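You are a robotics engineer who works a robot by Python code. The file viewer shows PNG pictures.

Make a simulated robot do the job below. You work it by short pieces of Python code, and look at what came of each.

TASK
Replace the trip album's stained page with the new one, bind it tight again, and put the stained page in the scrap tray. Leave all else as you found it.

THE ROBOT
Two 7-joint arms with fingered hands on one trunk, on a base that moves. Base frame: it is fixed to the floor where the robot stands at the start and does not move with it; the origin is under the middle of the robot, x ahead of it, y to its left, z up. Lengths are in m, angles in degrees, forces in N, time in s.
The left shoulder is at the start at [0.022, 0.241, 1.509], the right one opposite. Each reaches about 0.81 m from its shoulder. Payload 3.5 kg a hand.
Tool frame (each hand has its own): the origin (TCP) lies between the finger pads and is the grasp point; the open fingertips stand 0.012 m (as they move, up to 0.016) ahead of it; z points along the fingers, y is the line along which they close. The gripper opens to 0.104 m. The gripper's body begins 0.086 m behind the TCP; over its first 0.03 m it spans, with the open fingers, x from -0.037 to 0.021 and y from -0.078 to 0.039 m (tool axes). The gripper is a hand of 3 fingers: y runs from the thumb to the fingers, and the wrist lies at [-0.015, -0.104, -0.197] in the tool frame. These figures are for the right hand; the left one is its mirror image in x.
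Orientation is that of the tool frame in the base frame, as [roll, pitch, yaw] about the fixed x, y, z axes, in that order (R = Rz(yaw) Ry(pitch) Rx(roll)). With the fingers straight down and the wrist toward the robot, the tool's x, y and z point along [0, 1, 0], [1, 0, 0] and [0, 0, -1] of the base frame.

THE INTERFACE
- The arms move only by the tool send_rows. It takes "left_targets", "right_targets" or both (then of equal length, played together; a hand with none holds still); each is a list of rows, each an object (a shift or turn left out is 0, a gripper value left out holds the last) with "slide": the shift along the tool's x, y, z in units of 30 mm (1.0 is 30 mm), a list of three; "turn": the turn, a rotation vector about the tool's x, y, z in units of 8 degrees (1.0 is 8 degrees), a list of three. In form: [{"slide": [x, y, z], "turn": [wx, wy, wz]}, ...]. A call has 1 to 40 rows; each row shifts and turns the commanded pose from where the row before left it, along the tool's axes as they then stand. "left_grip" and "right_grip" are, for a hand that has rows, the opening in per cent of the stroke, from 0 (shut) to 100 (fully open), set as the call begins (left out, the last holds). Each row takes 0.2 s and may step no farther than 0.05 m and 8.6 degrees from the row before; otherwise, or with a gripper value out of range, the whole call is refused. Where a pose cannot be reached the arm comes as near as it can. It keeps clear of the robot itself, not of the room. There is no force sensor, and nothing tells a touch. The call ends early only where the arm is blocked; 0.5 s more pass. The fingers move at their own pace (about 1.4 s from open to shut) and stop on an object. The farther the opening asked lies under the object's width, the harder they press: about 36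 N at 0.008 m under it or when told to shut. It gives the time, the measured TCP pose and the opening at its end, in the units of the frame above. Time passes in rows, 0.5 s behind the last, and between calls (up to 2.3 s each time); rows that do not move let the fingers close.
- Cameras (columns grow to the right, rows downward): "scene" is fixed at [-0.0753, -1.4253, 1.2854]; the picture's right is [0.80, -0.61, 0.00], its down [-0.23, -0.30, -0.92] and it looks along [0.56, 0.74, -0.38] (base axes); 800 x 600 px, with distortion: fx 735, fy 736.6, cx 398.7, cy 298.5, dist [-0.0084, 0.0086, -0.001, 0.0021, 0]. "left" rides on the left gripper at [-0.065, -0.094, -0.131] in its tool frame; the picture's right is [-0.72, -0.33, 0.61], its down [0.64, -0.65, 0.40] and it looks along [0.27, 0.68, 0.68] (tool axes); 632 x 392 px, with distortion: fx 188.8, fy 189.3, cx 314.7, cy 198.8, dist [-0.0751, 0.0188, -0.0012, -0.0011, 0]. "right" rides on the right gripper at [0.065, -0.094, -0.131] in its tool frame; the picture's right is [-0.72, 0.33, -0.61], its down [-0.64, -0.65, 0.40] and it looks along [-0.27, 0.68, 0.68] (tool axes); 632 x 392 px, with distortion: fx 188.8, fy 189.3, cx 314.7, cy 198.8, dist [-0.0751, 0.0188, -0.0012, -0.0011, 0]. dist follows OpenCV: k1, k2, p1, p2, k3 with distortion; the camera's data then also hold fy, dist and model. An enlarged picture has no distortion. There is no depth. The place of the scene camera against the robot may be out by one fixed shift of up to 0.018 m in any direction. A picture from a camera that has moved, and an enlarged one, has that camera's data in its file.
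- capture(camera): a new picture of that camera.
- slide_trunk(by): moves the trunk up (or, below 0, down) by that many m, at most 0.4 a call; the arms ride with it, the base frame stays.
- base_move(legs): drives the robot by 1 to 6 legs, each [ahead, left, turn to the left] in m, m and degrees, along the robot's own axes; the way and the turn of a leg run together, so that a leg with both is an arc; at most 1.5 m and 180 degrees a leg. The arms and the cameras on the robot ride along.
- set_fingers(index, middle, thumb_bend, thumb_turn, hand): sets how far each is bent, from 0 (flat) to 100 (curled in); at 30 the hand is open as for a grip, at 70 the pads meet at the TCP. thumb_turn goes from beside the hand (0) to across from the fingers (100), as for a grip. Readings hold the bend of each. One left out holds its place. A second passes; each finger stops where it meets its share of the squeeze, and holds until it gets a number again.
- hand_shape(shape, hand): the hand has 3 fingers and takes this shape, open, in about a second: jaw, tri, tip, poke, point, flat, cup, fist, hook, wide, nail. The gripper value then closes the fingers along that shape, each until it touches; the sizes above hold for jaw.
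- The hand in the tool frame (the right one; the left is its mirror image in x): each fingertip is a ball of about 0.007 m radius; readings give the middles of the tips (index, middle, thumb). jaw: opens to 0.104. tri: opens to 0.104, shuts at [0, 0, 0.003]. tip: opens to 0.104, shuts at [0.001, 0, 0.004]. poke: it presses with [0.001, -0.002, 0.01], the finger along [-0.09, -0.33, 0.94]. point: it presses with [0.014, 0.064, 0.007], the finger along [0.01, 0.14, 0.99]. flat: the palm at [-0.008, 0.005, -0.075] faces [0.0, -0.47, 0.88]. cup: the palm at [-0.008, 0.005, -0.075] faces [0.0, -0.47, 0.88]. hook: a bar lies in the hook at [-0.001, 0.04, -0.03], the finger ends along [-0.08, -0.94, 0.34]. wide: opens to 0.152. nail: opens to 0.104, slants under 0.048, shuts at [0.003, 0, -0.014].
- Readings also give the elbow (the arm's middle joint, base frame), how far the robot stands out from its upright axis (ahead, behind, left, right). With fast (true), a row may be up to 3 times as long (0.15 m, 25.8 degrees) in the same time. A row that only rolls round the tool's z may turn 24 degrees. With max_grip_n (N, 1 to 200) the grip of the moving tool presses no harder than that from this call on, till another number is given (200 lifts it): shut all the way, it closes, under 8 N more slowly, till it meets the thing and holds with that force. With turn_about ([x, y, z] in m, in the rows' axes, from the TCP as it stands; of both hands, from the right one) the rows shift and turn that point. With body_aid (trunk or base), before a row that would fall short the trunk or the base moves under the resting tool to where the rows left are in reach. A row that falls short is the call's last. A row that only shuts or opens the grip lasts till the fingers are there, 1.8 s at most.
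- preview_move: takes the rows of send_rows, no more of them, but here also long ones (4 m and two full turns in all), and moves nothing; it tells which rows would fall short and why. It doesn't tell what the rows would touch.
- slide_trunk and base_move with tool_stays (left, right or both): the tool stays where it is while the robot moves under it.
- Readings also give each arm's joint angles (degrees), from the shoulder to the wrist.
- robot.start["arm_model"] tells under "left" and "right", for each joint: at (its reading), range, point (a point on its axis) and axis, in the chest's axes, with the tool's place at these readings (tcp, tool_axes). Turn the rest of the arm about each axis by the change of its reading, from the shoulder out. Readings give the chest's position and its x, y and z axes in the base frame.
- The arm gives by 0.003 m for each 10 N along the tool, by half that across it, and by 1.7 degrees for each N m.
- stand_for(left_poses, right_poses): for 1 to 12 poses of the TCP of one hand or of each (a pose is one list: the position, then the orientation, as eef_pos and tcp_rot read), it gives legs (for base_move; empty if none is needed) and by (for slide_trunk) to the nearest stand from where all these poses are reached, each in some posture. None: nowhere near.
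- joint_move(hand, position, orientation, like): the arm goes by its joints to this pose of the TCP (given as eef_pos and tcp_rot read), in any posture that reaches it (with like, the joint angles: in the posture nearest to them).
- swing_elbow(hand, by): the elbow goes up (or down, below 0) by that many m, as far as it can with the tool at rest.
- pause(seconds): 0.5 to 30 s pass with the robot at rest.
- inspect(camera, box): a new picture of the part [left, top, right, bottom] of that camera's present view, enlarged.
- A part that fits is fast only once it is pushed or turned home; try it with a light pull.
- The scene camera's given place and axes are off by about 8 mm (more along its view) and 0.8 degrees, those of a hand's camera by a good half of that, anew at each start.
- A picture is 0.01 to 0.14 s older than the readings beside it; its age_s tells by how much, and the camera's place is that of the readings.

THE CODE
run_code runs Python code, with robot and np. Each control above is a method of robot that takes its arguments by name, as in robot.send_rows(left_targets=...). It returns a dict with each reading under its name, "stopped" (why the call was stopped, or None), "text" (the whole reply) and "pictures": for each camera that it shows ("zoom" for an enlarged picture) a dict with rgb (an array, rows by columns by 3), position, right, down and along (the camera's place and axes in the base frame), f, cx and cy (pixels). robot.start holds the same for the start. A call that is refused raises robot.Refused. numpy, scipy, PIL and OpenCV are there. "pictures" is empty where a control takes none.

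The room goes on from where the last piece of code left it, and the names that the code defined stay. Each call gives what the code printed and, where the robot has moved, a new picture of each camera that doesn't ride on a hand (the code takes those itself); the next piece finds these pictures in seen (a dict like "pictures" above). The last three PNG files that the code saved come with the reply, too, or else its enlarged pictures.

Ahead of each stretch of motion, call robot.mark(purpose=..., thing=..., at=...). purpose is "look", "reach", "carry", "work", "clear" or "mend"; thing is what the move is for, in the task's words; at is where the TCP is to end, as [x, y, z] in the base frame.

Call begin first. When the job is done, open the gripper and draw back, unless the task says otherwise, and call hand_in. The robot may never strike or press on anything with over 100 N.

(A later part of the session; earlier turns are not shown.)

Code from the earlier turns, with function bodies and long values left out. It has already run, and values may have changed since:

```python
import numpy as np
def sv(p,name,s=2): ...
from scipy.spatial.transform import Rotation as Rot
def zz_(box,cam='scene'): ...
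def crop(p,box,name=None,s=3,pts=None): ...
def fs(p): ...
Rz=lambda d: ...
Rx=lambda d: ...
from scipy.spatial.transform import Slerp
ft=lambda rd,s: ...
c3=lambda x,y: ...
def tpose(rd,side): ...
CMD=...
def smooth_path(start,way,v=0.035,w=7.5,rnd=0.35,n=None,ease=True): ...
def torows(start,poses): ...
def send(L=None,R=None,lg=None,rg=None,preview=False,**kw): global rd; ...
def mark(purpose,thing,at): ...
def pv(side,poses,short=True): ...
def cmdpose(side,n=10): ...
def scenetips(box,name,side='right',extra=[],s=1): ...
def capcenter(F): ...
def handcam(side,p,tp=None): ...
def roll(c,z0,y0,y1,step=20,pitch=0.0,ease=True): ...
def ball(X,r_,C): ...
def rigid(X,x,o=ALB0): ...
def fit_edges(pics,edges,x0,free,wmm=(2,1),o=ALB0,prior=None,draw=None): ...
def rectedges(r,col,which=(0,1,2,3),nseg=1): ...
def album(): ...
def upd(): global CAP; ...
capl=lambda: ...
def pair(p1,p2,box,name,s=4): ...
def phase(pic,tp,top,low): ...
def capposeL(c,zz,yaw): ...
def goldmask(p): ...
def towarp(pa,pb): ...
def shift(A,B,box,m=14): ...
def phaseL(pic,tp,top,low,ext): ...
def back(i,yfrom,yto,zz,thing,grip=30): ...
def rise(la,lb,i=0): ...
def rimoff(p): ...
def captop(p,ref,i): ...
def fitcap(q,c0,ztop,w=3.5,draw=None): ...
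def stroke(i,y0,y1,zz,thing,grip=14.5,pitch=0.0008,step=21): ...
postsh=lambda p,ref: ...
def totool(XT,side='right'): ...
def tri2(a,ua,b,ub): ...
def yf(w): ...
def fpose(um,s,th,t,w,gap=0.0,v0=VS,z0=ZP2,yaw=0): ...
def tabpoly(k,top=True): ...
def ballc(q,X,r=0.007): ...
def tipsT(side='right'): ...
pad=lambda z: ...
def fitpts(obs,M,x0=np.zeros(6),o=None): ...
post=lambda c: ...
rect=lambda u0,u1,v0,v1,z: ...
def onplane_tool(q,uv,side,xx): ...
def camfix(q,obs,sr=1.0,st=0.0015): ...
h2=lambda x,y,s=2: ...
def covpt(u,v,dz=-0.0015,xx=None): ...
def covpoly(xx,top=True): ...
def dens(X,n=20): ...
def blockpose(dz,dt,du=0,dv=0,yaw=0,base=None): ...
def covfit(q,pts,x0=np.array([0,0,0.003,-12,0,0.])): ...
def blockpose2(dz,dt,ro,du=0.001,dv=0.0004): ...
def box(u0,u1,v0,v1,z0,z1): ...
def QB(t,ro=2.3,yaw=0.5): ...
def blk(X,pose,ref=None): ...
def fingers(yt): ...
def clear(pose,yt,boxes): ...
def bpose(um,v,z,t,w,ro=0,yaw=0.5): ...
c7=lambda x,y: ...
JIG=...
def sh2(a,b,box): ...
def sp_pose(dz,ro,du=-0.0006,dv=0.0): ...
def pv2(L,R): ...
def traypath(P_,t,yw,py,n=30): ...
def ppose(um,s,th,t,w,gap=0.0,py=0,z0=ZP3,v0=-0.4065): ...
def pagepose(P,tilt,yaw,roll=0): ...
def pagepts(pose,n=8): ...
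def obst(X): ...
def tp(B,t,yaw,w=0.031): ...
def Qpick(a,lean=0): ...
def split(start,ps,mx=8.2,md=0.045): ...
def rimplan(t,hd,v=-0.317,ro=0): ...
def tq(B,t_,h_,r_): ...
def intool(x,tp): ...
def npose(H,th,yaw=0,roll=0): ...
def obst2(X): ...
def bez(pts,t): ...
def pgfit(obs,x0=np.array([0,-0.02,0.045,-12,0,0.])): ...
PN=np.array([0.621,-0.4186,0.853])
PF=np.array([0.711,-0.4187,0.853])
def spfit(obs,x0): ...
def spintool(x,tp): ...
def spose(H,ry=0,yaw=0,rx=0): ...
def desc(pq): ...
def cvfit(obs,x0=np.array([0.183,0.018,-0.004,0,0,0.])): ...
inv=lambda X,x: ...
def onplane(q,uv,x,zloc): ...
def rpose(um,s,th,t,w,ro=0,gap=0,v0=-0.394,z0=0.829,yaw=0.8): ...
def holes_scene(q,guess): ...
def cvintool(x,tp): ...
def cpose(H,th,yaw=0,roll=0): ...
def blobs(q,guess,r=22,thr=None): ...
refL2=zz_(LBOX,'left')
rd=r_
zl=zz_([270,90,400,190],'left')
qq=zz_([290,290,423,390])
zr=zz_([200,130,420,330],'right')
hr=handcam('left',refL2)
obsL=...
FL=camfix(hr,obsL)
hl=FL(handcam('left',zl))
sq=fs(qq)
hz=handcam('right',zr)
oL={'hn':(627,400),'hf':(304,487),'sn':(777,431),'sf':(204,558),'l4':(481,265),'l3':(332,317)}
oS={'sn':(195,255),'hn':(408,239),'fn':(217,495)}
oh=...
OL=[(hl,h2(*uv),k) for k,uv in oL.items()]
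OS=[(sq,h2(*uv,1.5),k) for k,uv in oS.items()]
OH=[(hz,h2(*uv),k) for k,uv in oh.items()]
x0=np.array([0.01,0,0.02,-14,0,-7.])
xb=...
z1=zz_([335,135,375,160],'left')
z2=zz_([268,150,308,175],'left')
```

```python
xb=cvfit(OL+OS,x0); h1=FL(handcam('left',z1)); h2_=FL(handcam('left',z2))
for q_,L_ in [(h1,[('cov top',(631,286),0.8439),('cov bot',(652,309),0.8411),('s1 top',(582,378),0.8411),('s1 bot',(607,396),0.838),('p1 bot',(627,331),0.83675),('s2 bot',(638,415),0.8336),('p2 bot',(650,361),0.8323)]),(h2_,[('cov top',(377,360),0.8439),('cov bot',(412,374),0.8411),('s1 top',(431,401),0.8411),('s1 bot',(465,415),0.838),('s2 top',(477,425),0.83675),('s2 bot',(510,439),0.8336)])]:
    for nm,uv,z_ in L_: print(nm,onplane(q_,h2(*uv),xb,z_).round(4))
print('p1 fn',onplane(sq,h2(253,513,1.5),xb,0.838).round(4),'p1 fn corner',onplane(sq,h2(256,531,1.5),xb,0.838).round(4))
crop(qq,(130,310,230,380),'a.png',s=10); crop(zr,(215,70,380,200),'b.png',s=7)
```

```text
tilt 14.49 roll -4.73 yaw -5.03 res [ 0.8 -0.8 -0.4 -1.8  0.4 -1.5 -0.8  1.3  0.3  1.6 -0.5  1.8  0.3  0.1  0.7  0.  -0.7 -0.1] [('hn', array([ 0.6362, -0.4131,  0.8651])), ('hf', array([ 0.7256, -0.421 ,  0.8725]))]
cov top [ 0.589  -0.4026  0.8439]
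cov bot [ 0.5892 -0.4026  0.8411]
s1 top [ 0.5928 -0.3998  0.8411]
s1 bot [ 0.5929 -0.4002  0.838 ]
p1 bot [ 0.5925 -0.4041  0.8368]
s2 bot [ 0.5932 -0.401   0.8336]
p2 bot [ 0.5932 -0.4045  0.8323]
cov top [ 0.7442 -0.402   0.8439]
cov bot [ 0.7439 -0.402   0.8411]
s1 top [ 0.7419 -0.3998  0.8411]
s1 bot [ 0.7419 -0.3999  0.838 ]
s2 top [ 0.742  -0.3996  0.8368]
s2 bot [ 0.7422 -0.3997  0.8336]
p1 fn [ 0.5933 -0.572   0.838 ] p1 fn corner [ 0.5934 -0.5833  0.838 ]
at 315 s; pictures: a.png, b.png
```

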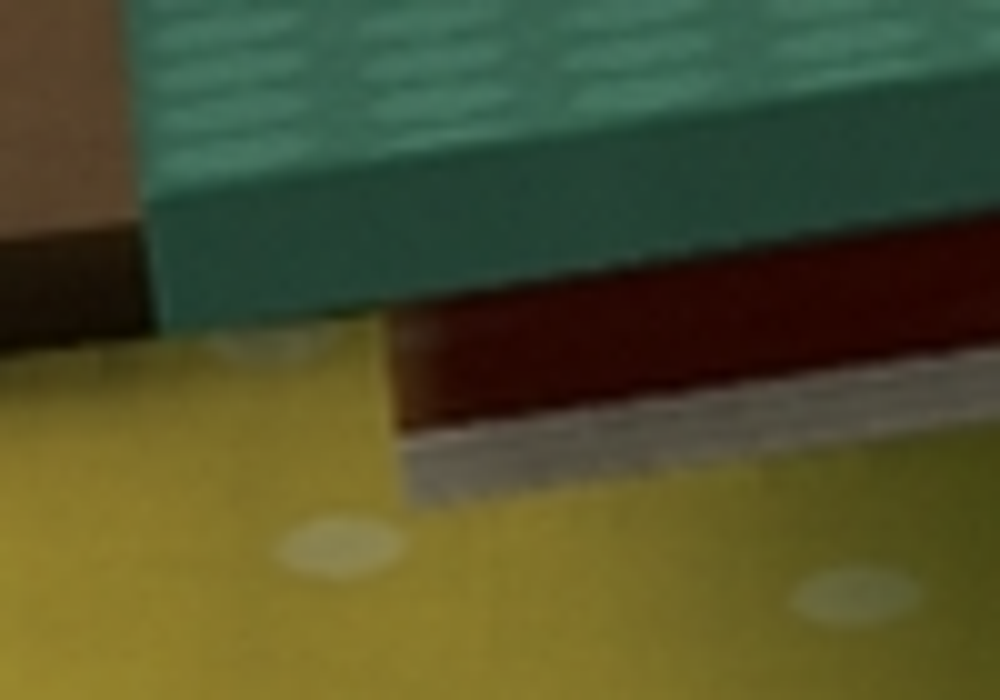

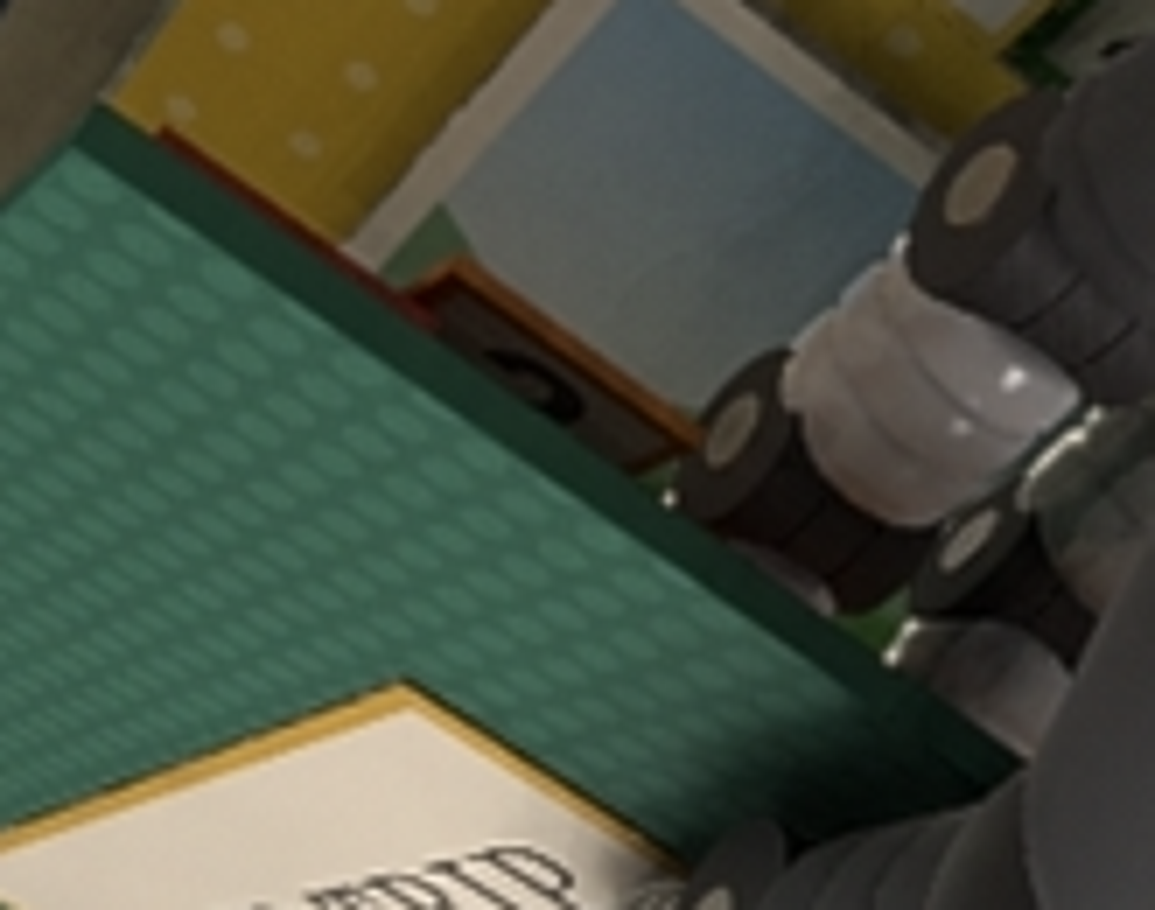

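```python
rd=robot.pause(seconds=0.5); print(rd['clock'],ft(rd,'right').ravel(),rd['right_bend'],rd['right_width'],rd['right_shape'],tpose(rd,'right')[0]-CMD['right'][0],rd['right_joint angles'])
for nm,X in [(n_,CMD['right'][0]+CMD['right'][1]@f_) for n_,f_ in zip('imt',ft(rd,'right'))]: print(nm,inv(X,xb).round(4))
z3=zz_([335,135,375,160],'left'); print(sh2(z1,z3,[280,120,340,190]))
def Qfence(p,yaw=0,ro=0): return Rz(yaw)@Rx(p)@np.array([[0,1,0],[0,0,-1],[-1,0,0.]])@Rz(ro)
print(Qfence(35).round(2))
for p_ in (25,35,45):
    tg=(np.array([0.668,-0.385,0.868]),Qfence(p_)); pl=smooth_path(CMD['left'],[(np.array([0.65,-0.35,0.895]),Qfence(p_)),tg],v=0.03,w=7)
    r_=robot.preview_move(left_targets=torows(CMD['left'],pl)); print(p_,len(pl),r_['text'][:700])
```

```text
315.2 [ 0.0113  0.0085  0.0042 -0.0091  0.013   0.0008 -0.003  -0.012   0.0011] [69.0, 68.0, 64.0, 100.0] 0.0096 fingers [ 0.0011  0.0002 -0.0008] [-8.3, 78.5, -45.2, 106.3, 142.5, -24.2, 70.9]
i [ 0.6857 -0.5439  0.8296]
m [ 0.6649 -0.5476  0.8275]
t [ 0.6747 -0.551   0.8511]
[10.98 10.78  0.45]
[[ 0.    1.    0.  ]
 [ 0.57  0.   -0.82]
 [-0.82  0.   -0.57]]
25 15 every row is in reach
left fingertips at the last pose, as now bent (base frame): [[0.481, -0.619, 0.876], [0.473, -0.576, 0.881], [0.442, -0.6, 0.877]]
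35 14 every row is in reach
left fingertips at the last pose, as now bent (base frame): [[0.48, -0.621, 0.877], [0.472, -0.578, 0.888], [0.442, -0.602, 0.878]]
45 14 every row is in reach
left fingertips at the last pose, as now bent (base frame): [[0.48, -0.622, 0.879], [0.47, -0.582, 0.896], [0.441, -0.604, 0.88]]
at 316 s; pictures: scene, 1764_zoom.png
```

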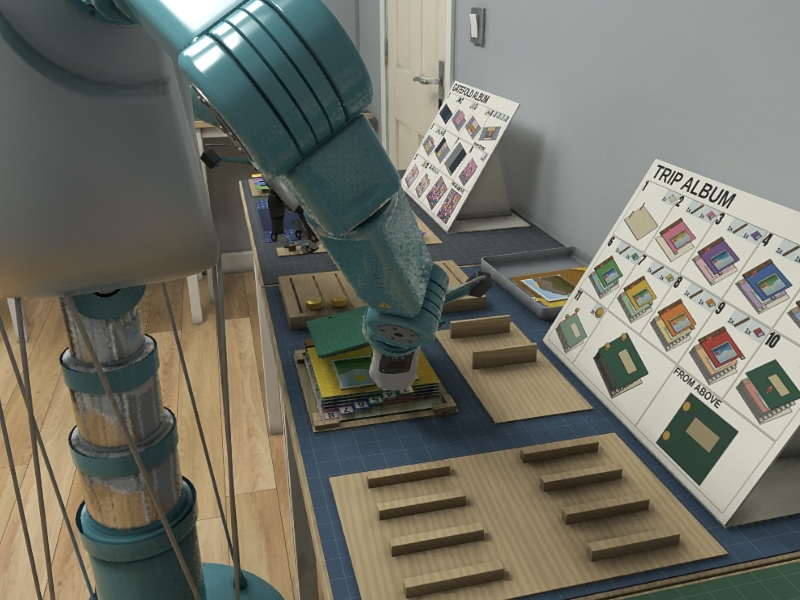

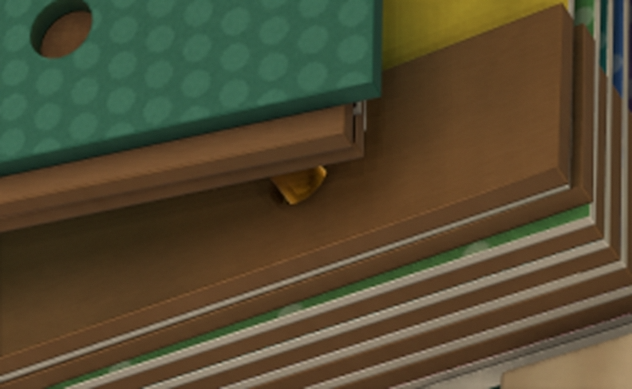

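```python
zl=zz_([270,90,400,190],'left'); qq=zz_([290,290,423,390]); zr=zz_([200,130,420,330],'right')
sv(zl,'a.png',2); sv(qq,'b.png',1.5); sv(zr,'c.png',2)
```

```text
at 316 s; pictures: a.png, b.png, c.png
```

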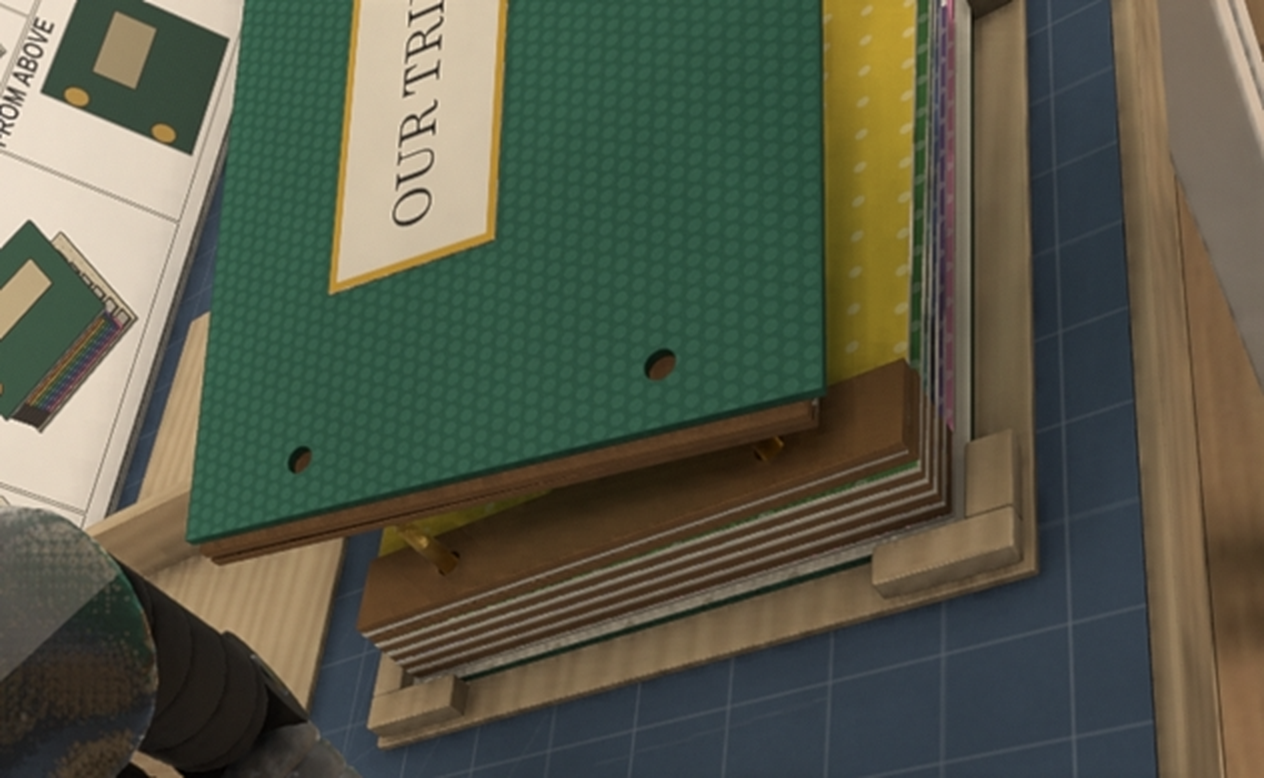

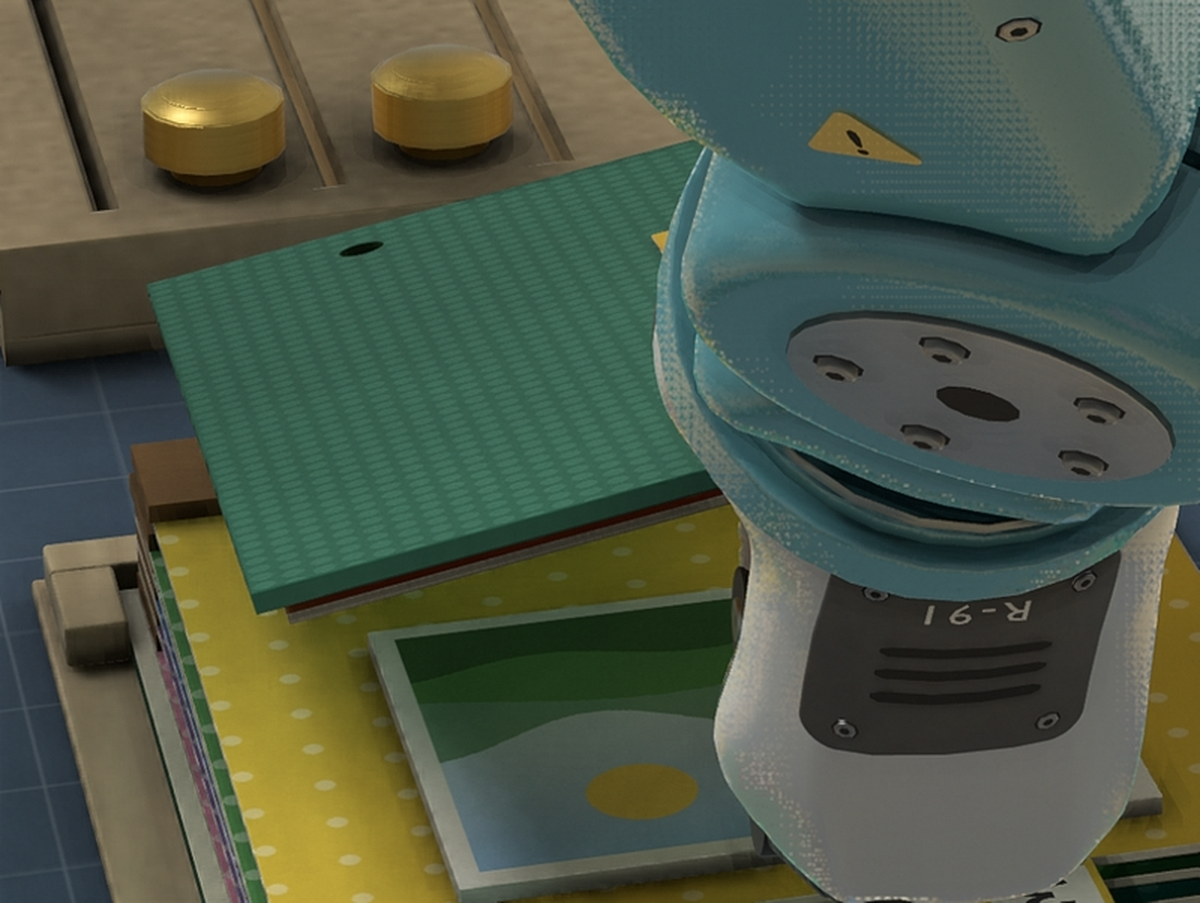

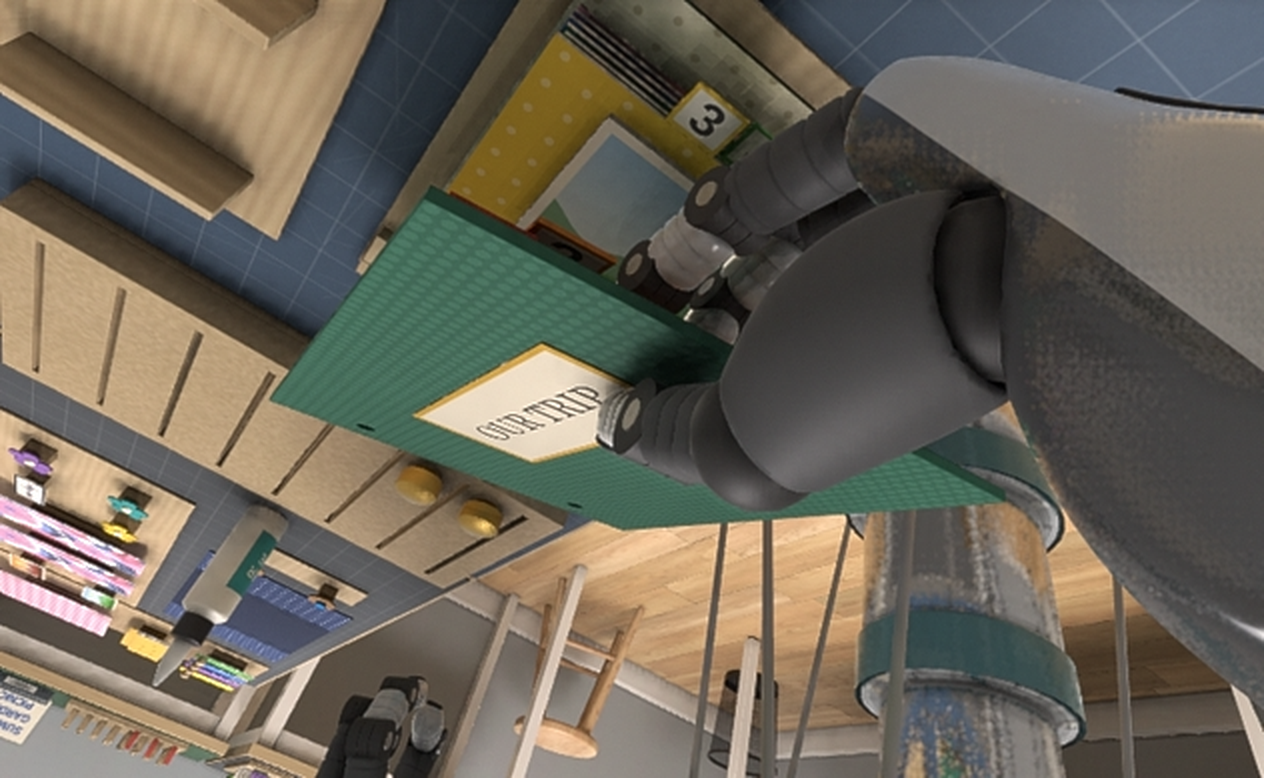

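```python
hl=FL(handcam('left',zl)); sq=fs(qq); hz=handcam('right',zr)
oL={'hn':(660,364),'hf':(300,460),'sn':(824,386),'sf':(186,540),'l4':(494,239),'l3':(329,294)}
oS={'sn':(147,286),'hn':(361,248),'fn':(252,598)}
oh={'ff':(427,191),'sf':(271,401),'sn':(624,529),'fn':(1005,502),'hf':(366,427),'hn':(575,505),'l2':(540,344),'l4':(534,462),'l3':(414,414)}
OL=[(hl,h2(*uv),k) for k,uv in oL.items()];OS=[(sq,h2(*uv,1.5),k) for k,uv in oS.items()]; OH=[(hz,h2(*uv),k) for k,uv in oh.items()]
for o_ in (OH,OL+OS): xb=cvfit(o_,x0)
for nm,X in [('post n',PN),('post f',PF),('TCP',CMD['right'][0])]+[(n_,CMD['right'][0]+CMD['right'][1]@f_) for n_,f_ in zip('imt',ft(rd,'right'))]: print(nm,inv(X,xb).round(4))
def layers(x,bn,bf):
    a_=zz_(bn,'left'); b_=zz_(bf,'left'); sv(a_,'a.png',2); sv(b_,'b.png',2); return FL(handcam('left',a_)),FL(handcam('left',b_))
h1,h2_=layers(xb,[340,130,380,155],[268,147,308,172])
```

```text
tilt 11.60 roll -9.33 yaw -0.37 res [-0.2  1.8 -0.4 -0.6 -0.4  1.3  0.5 -0.3  0.6 -0.1  0.4  0.4  0.4 -2.3 -0.  -0.2 -0.8 -0.3] [('hn', array([ 0.6258, -0.4175,  0.8669])), ('hf', array([ 0.7146, -0.4181,  0.8815]))]
tilt 11.61 roll -9.89 yaw -0.48 res [ 0.6 -0.6 -0.2 -1.5  0.2  0.1 -0.8 -0.8  0.9  1.5 -0.   1.2 -0.4 -0.7  0.6  0.8  0.1 -0.3] [('hn', array([ 0.6282, -0.4178,  0.8664])), ('hf', array([ 0.7168, -0.4185,  0.8818]))]
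post n [ 0.6127 -0.4155  0.832 ]
post f [ 0.7013 -0.4117  0.817 ]
TCP [ 0.6756 -0.5479  0.84  ]
i [ 0.6846 -0.5429  0.8295]
m [ 0.6636 -0.5455  0.8298]
t [ 0.6756 -0.5481  0.8524]
at 316 s; pictures: a.png, b.png
```

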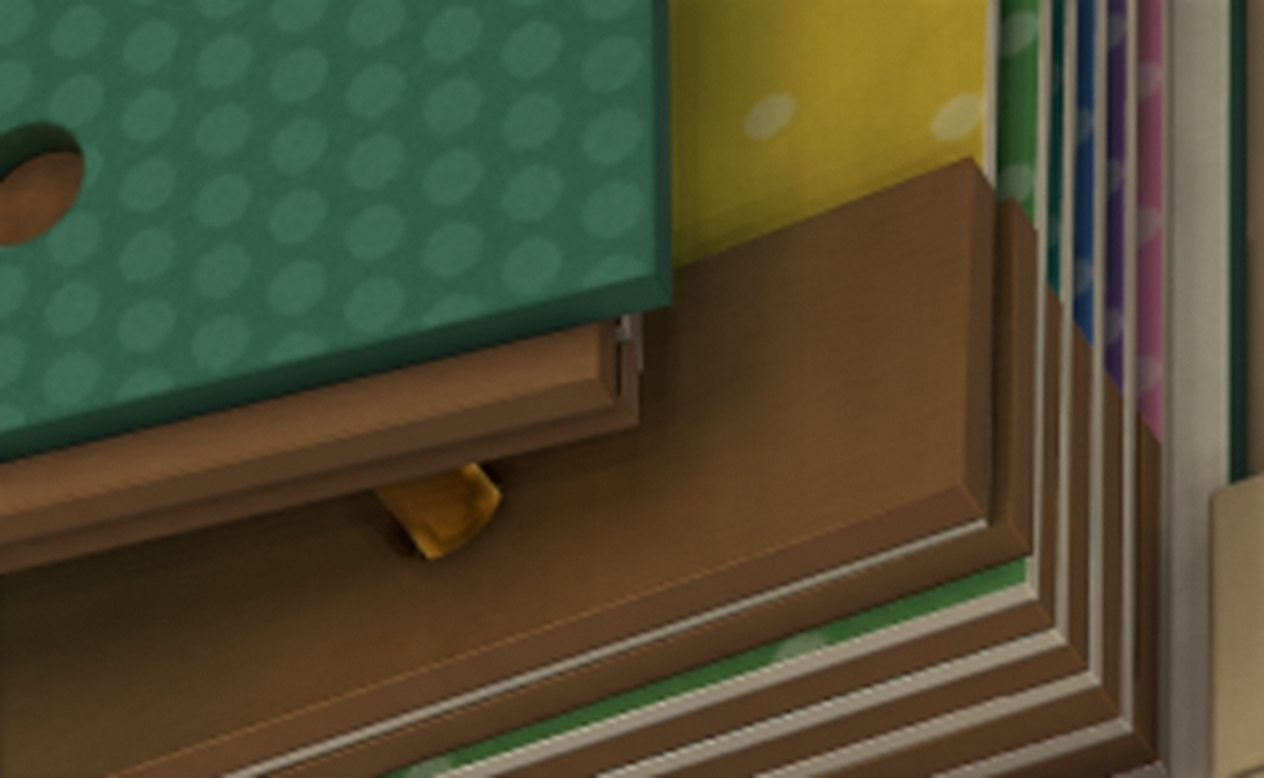

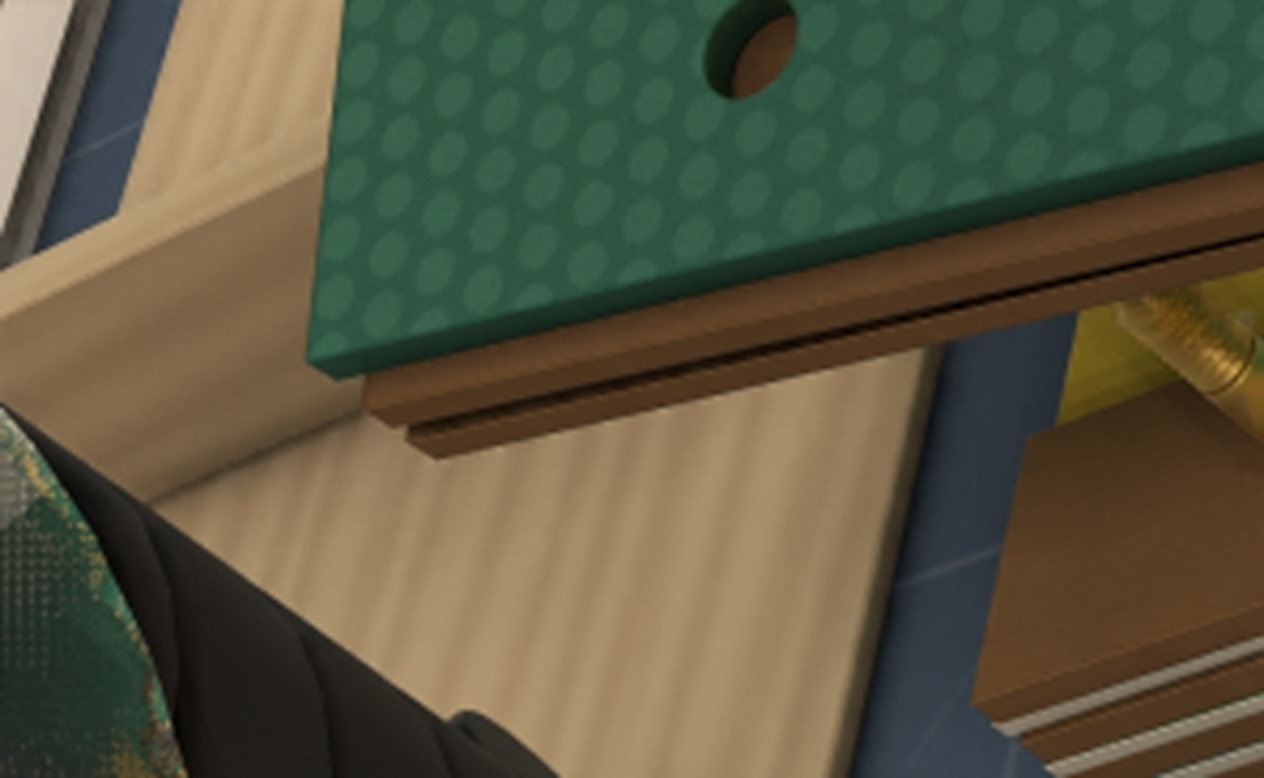

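```python
Pc,Qc=CMD['right']; Bm=Pc+Qc@np.array([-0.0095,0.013,0.002]); print(Bm)
W=0.0156
SUP=bpose(Bm[0]-0.0005,-0.548,0.8622,15,W,1.0,-3.0); print(SUP[0],clear(SUP,yf(W),{**JIG,'t3':(0.686,0.706,-0.582,-0.56,0.828,0.8292),'p3':(0.591,0.743,-0.566,-0.407,0.82,0.8292),'pad3':(0.617,0.717,-0.556,-0.478,0.82,0.8322)}))
path=smooth_path(CMD['right'],[SUP],n=8)
print(pv('right',path))
mark('mend','cover with pages 1 and 2',SUP[0]); send(R=path,rg=15,max_grip_n=200); print(ft(rd,'right').ravel(),rd['right_bend'],rd['right_shape'])
zl=zz_([270,90,400,190],'left'); qq=zz_([290,290,423,390]); zr=zz_([200,130,420,330],'right')
sv(zl,'a.png',2); sv(qq,'b.png',1.5); sv(zr,'c.png',2)
```

```text
[ 0.6657 -0.5456  0.8853]
[ 0.6764 -0.5487  0.8773] {}
every row is in reach
right t 317.9 at [ 0.6757 -0.5483  0.8773] err mm [-0.7  0.3 -0. ] deg [ 0.5 -0.1 -0.1] w 0.0148 q [4.8, 80.0, -58.9, 110.4, 111.1, -17.8, 100.8]
[ 0.0111  0.0097  0.0037 -0.01    0.0109  0.0003 -0.0027 -0.0133  0.0016] [67.0, 70.0, 64.0, 100.0] jaw
at 318 s; pictures: scene, a.png, b.png, c.png
```

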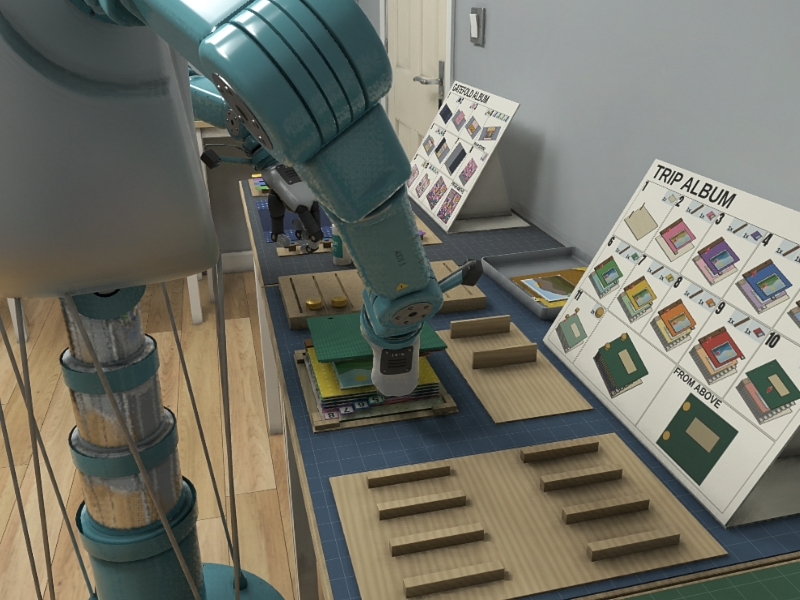

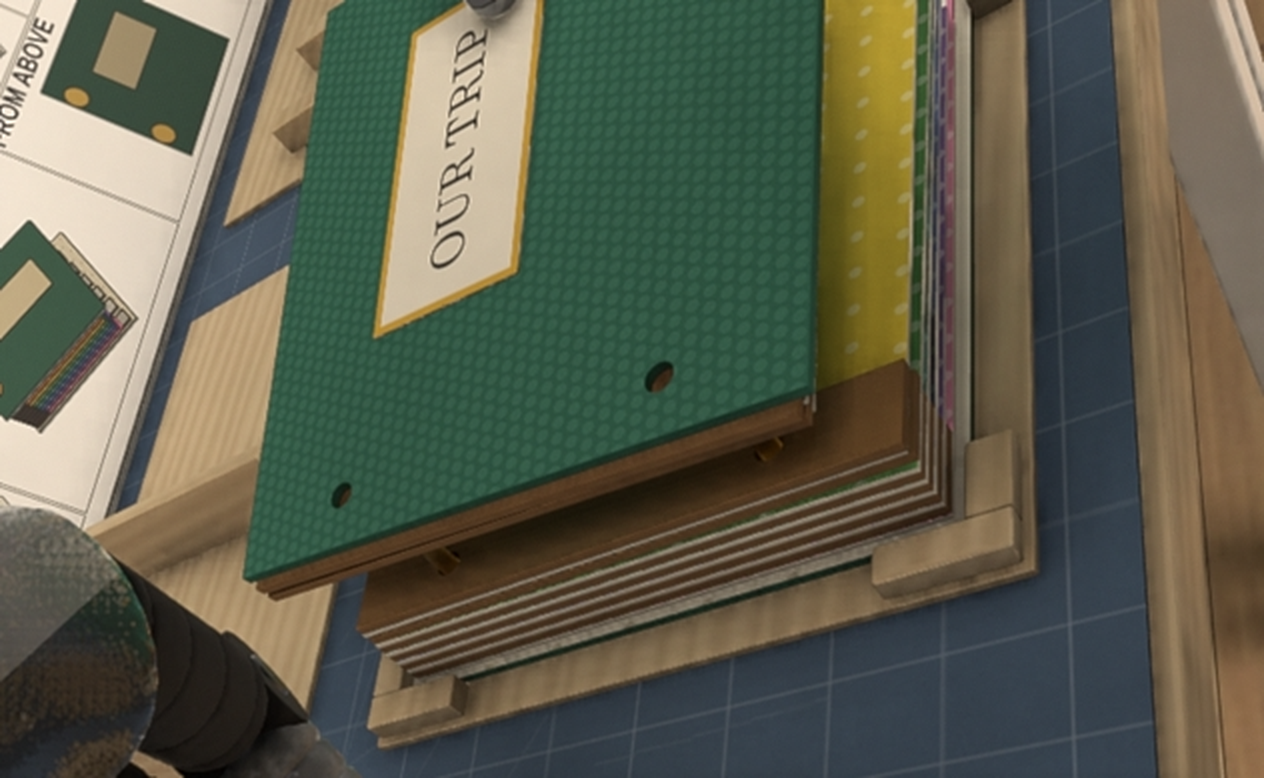

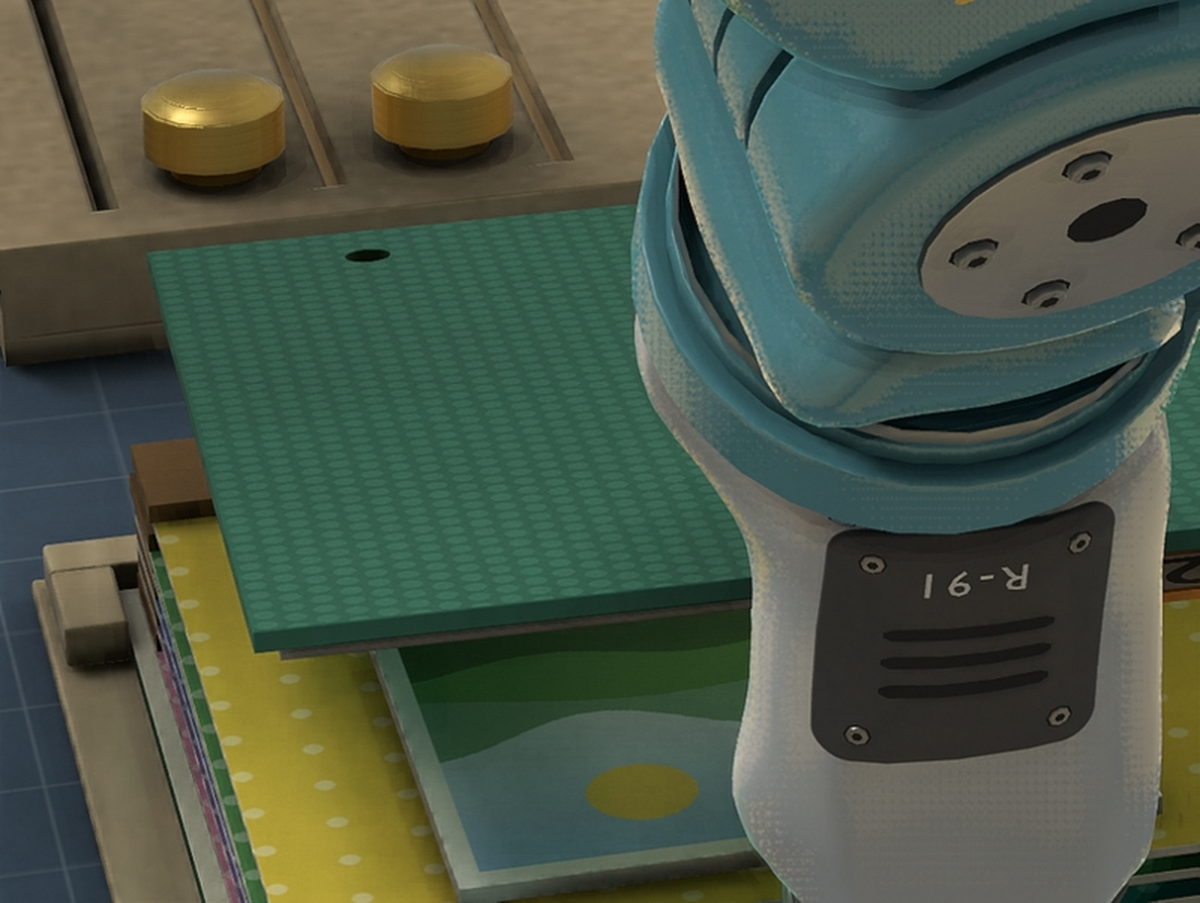

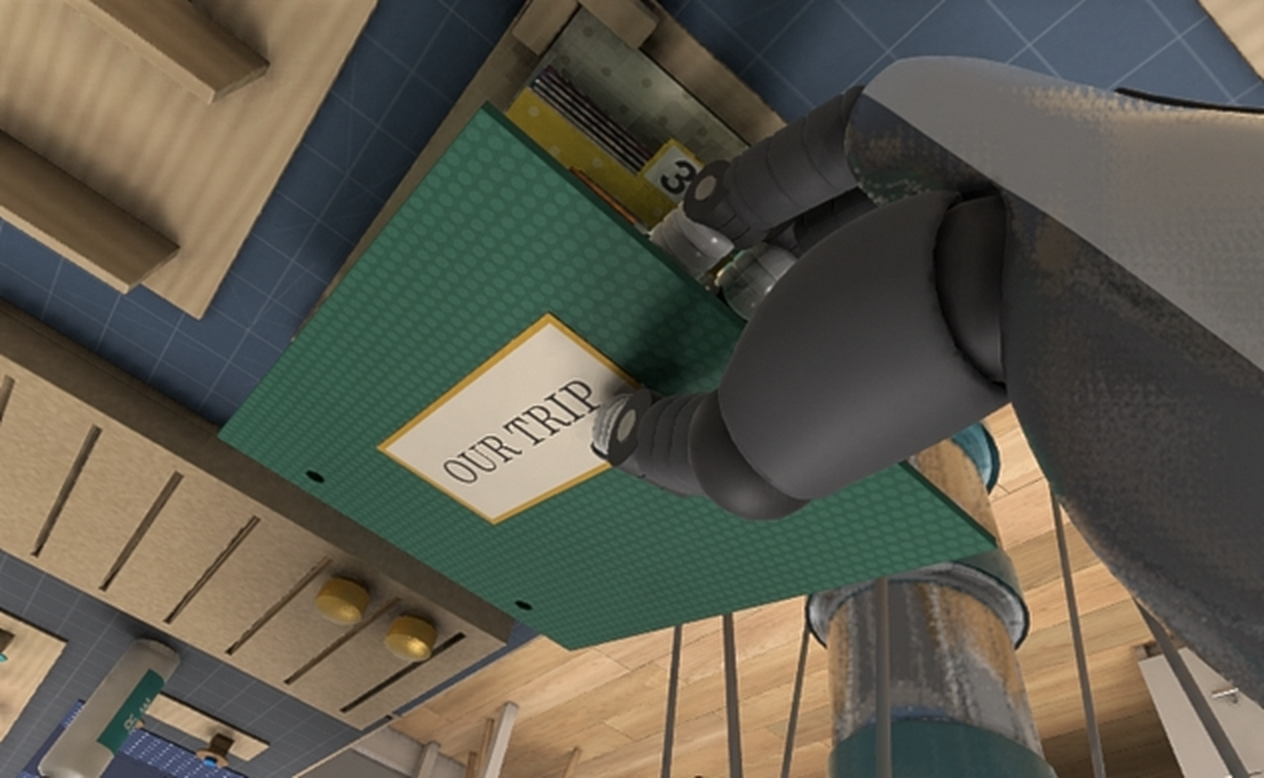

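```python
hl=FL(handcam('left',zl)); sq=fs(qq); hz=handcam('right',zr)
oL={'hn':(659,377),'hf':(341,495),'sn':(808,386),'sf':(243,576),'l4':(517,272),'l3':(373,337),'l2':(411,32)}
oS={'sn':(148,253),'hn':(368,255),'fn':(253,634)}
oh={'ff':(484,106),'sf':(218,436),'sn':(569,650),'fn':(996,548),'hf':(315,476),'hn':(524,605),'l2':(548,314),'l4':(493,523),'l3':(378,448)}
OL=[(hl,h2(*uv),k) for k,uv in oL.items()];OS=[(sq,h2(*uv,1.5),k) for k,uv in oS.items()]; OH=[(hz,h2(*uv),k) for k,uv in oh.items()]
for o_ in (OH,OL+OS): xb=cvfit(o_,x0)
for nm,X in [('post n',PN),('post f',PF),('TCP',CMD['right'][0])]+[(n_,CMD['right'][0]+CMD['right'][1]@f_) for n_,f_ in zip('imt',ft(rd,'right'))]: print(nm,inv(X,xb).round(4))
h1,h2_=layers(xb,[340,130,380,155],[274,152,314,177])
zt=zz_([290,215,330,240],'right'); sv(zt,'c.png',2)
```

```text
tilt 8.57 roll -0.74 yaw -2.70 res [-0.   1.1 -0.5 -0.2  0.4  0.4  0.2  0.1  0.6  0.1 -0.1 -0.1  0.1 -1.2  0.4  0.2 -1.  -0.6] [('hn', array([ 0.628 , -0.4149,  0.8624])), ('hf', array([ 0.7179, -0.4191,  0.8635]))]
tilt 8.26 roll -0.76 yaw -2.66 res [ 0.6 -0.8 -0.2 -1.2  0.7 -0.5 -1.1 -0.1  0.6  1.2 -0.1  1.5  0.4  0.2 -0.  -0.2  0.7  0.3 -0.2 -0.3] [('hn', array([ 0.6294, -0.4165,  0.8646])), ('hf', array([ 0.7193, -0.4207,  0.8658]))]
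post n [ 0.6136 -0.4178  0.8322]
post f [ 0.7035 -0.4136  0.8316]
TCP [ 0.6753 -0.5473  0.8372]
i [ 0.6861 -0.5448  0.8268]
m [ 0.6649 -0.5482  0.8266]
t [ 0.673  -0.5441  0.8503]
at 318 s; pictures: a.png, b.png, c.png
```

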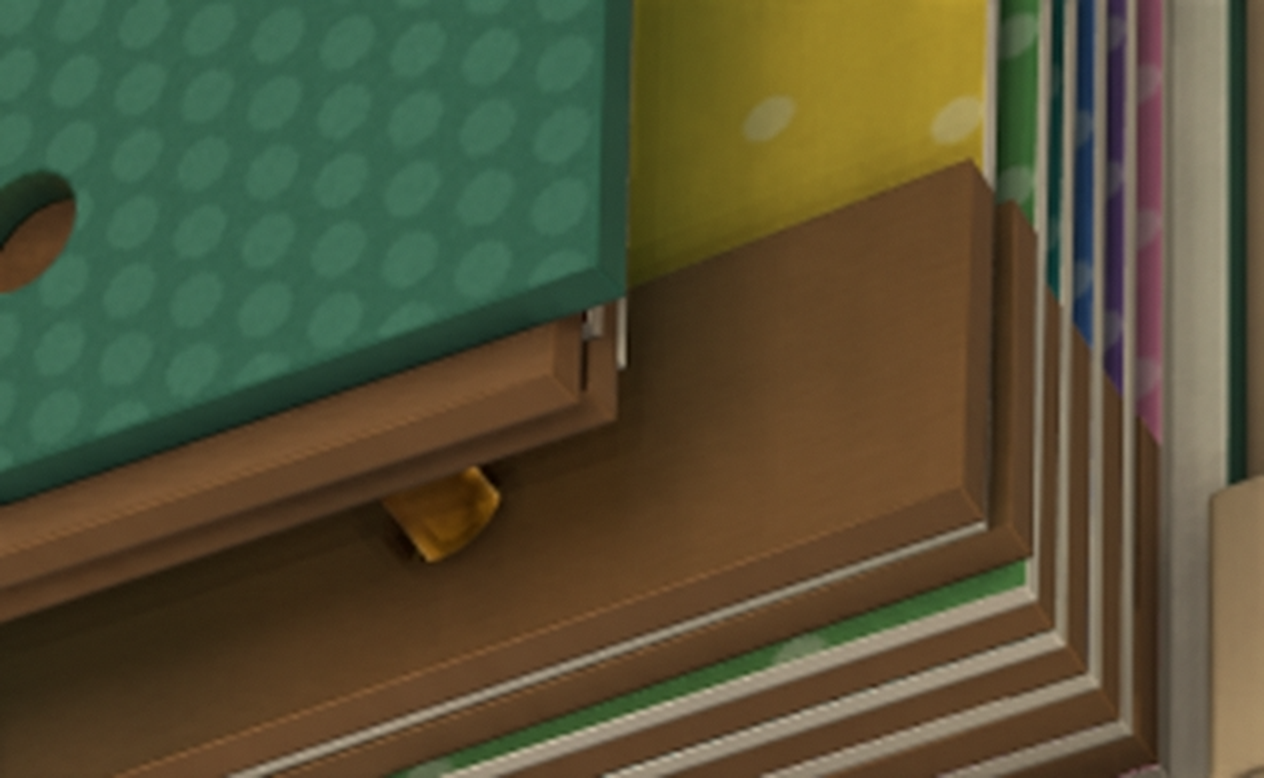

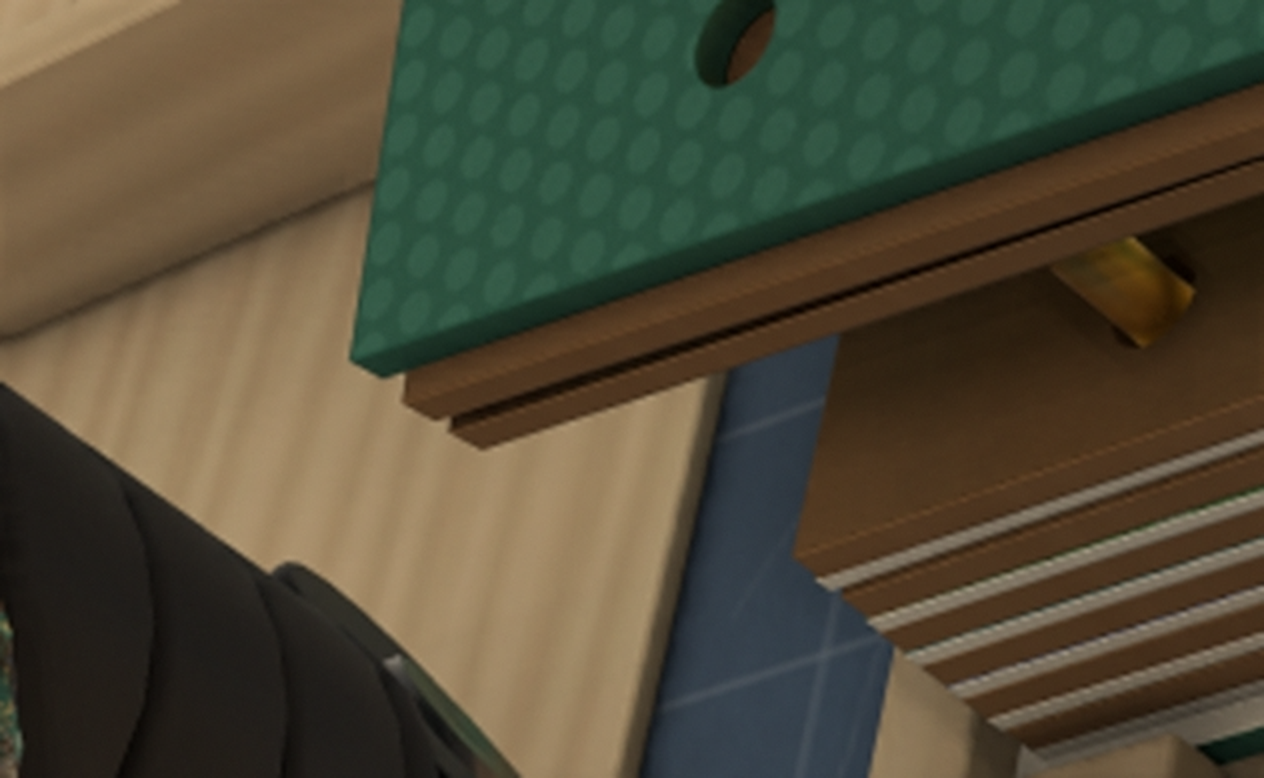

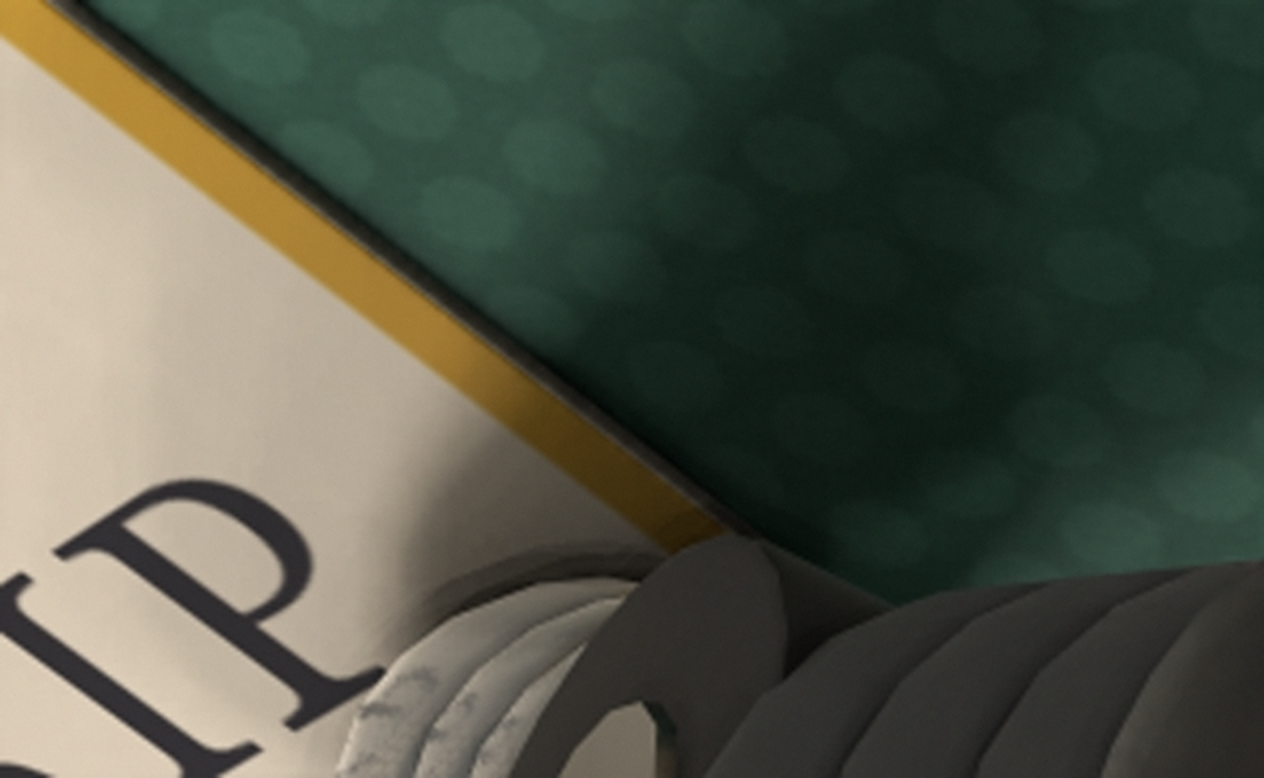

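```python
for q_,L_ in [(h1,[('cov top',(598,265),0.8439),('cov bot',(625,296),0.8411),('s1 top',(552,372),0.8411),('s1 bot',(581,401),0.838),('p1 bot',(601,336),0.83675),('s2 bot',(616,420),0.8336),('p2 bot',(626,367),0.8323)]),(h2_,[('cov top',(350,358),0.8439),('cov bot',(383,377),0.8411),('s1 top',(403,403),0.8411),('s1 bot',(436,420),0.838),('s2 top',(449,431),0.83675),('s2 bot',(483,450),0.8336)])]:
    for nm,uv,z_ in L_: print(nm,onplane(q_,h2(*uv),xb,z_).round(4))
def fence(Bt,Bi,p,tips):
    """left tool pose with the thumb ball at Bt and the index ball toward Bi, fingers pitched down by p"""
    ti,tt=tips; e=(Bi-Bt)/np.linalg.norm(Bi-Bt); f_=np.array([0,-np.cos(np.radians(p)),-np.sin(np.radians(p))]); f_=f_-e*(f_@e); f_/=np.linalg.norm(f_)
    et=(ti-tt)/np.linalg.norm(ti-tt); ft_=np.array([0,0,1.]); ft_=ft_-et*(ft_@et); ft_/=np.linalg.norm(ft_)
    Q=np.c_[e,f_,np.cross(e,f_)]@np.c_[et,ft_,np.cross(et,ft_)].T
    return (Bt+Bi)/2-Q@((ti+tt)/2),Q
TIPS=(np.array([-0.004,0.047,0.003]),np.array([0,-0.048,0.002]))
def fpts(gap,x,dz=0): return rigid(np.array([[0.62,-0.4043+0.007+gap,0.8362+dz],[0.715,-0.4043+0.007+gap,0.8362+dz]]),x)
F0=fence(*fpts(0.016,xb,0.002),25,TIPS); print(F0[0],fpts(0.016,xb))
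Pl,Ql=CMD['left']; sl=Slerp([0,1],Rot.from_matrix([Ql,F0[1]]))
N=15; wt=np.ones(N); wt[0]=wt[-1]=.35; wt[1]=wt[-2]=.75; ts=np.minimum(np.cumsum(wt)/wt.sum(),1)
pl=[(bez([Pl,Pl+[0.03,-0.05,0.005],F0[0]+[0,0.035,0.025],F0[0]],t_),sl(min(1,t_*1.15)).as_matrix()) for t_ in ts]
pl=split(CMD['left'],pl)
HP=np.array([[0,0.055,0.003],[0,-0.055,0.003],[0.028,0.05,-0.04],[0.037,0.039,-0.1],[0.037,-0.078,-0.1]])
for p_ in pl: X_=p_[0]+HP@p_[1].T; print(p_[0].round(3),X_[:,2].min().round(3),X_[:2,1].min().round(3))
print(pv('left',pl))
```

```text
cov top [ 0.5892 -0.4029  0.8439]
cov bot [ 0.5892 -0.4028  0.8411]
s1 top [ 0.5929 -0.3999  0.8411]
s1 bot [ 0.5929 -0.4     0.838 ]
p1 bot [ 0.5926 -0.4043  0.8368]
s2 bot [ 0.5933 -0.4016  0.8336]
p2 bot [ 0.5935 -0.4054  0.8323]
cov top [ 0.7441 -0.402   0.8439]
cov bot [ 0.744  -0.4018  0.8411]
s1 top [ 0.7416 -0.3994  0.8411]
s1 bot [ 0.7418 -0.3996  0.838 ]
s2 top [ 0.7419 -0.3994  0.8368]
s2 bot [ 0.742  -0.3994  0.8336]
[ 0.6771 -0.381   0.8536] [[ 0.6292 -0.3822  0.8518]
 [ 0.7241 -0.3866  0.8531]]
[ 0.607 -0.254  0.905] 0.901 -0.298
[ 0.613 -0.262  0.906] 0.9 -0.305
[ 0.62  -0.274  0.905] 0.898 -0.313
[ 0.627 -0.284  0.903] 0.895 -0.321
[ 0.635 -0.295  0.9  ] 0.891 -0.328
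[ 0.642 -0.306  0.897] 0.887 -0.335
[ 0.649 -0.316  0.893] 0.883 -0.342
[ 0.655 -0.326  0.888] 0.879 -0.348
[ 0.661 -0.336  0.883] 0.875 -0.353
[ 0.667 -0.345  0.877] 0.872 -0.359
[ 0.671 -0.355  0.872] 0.868 -0.364
[ 0.674 -0.364  0.866] 0.859 -0.369
[ 0.676 -0.372  0.86 ] 0.851 -0.376
[ 0.677 -0.378  0.856] 0.846 -0.382
[ 0.677 -0.381  0.854] 0.844 -0.385
every row is in reach
at 318 s; pictures: scene
```

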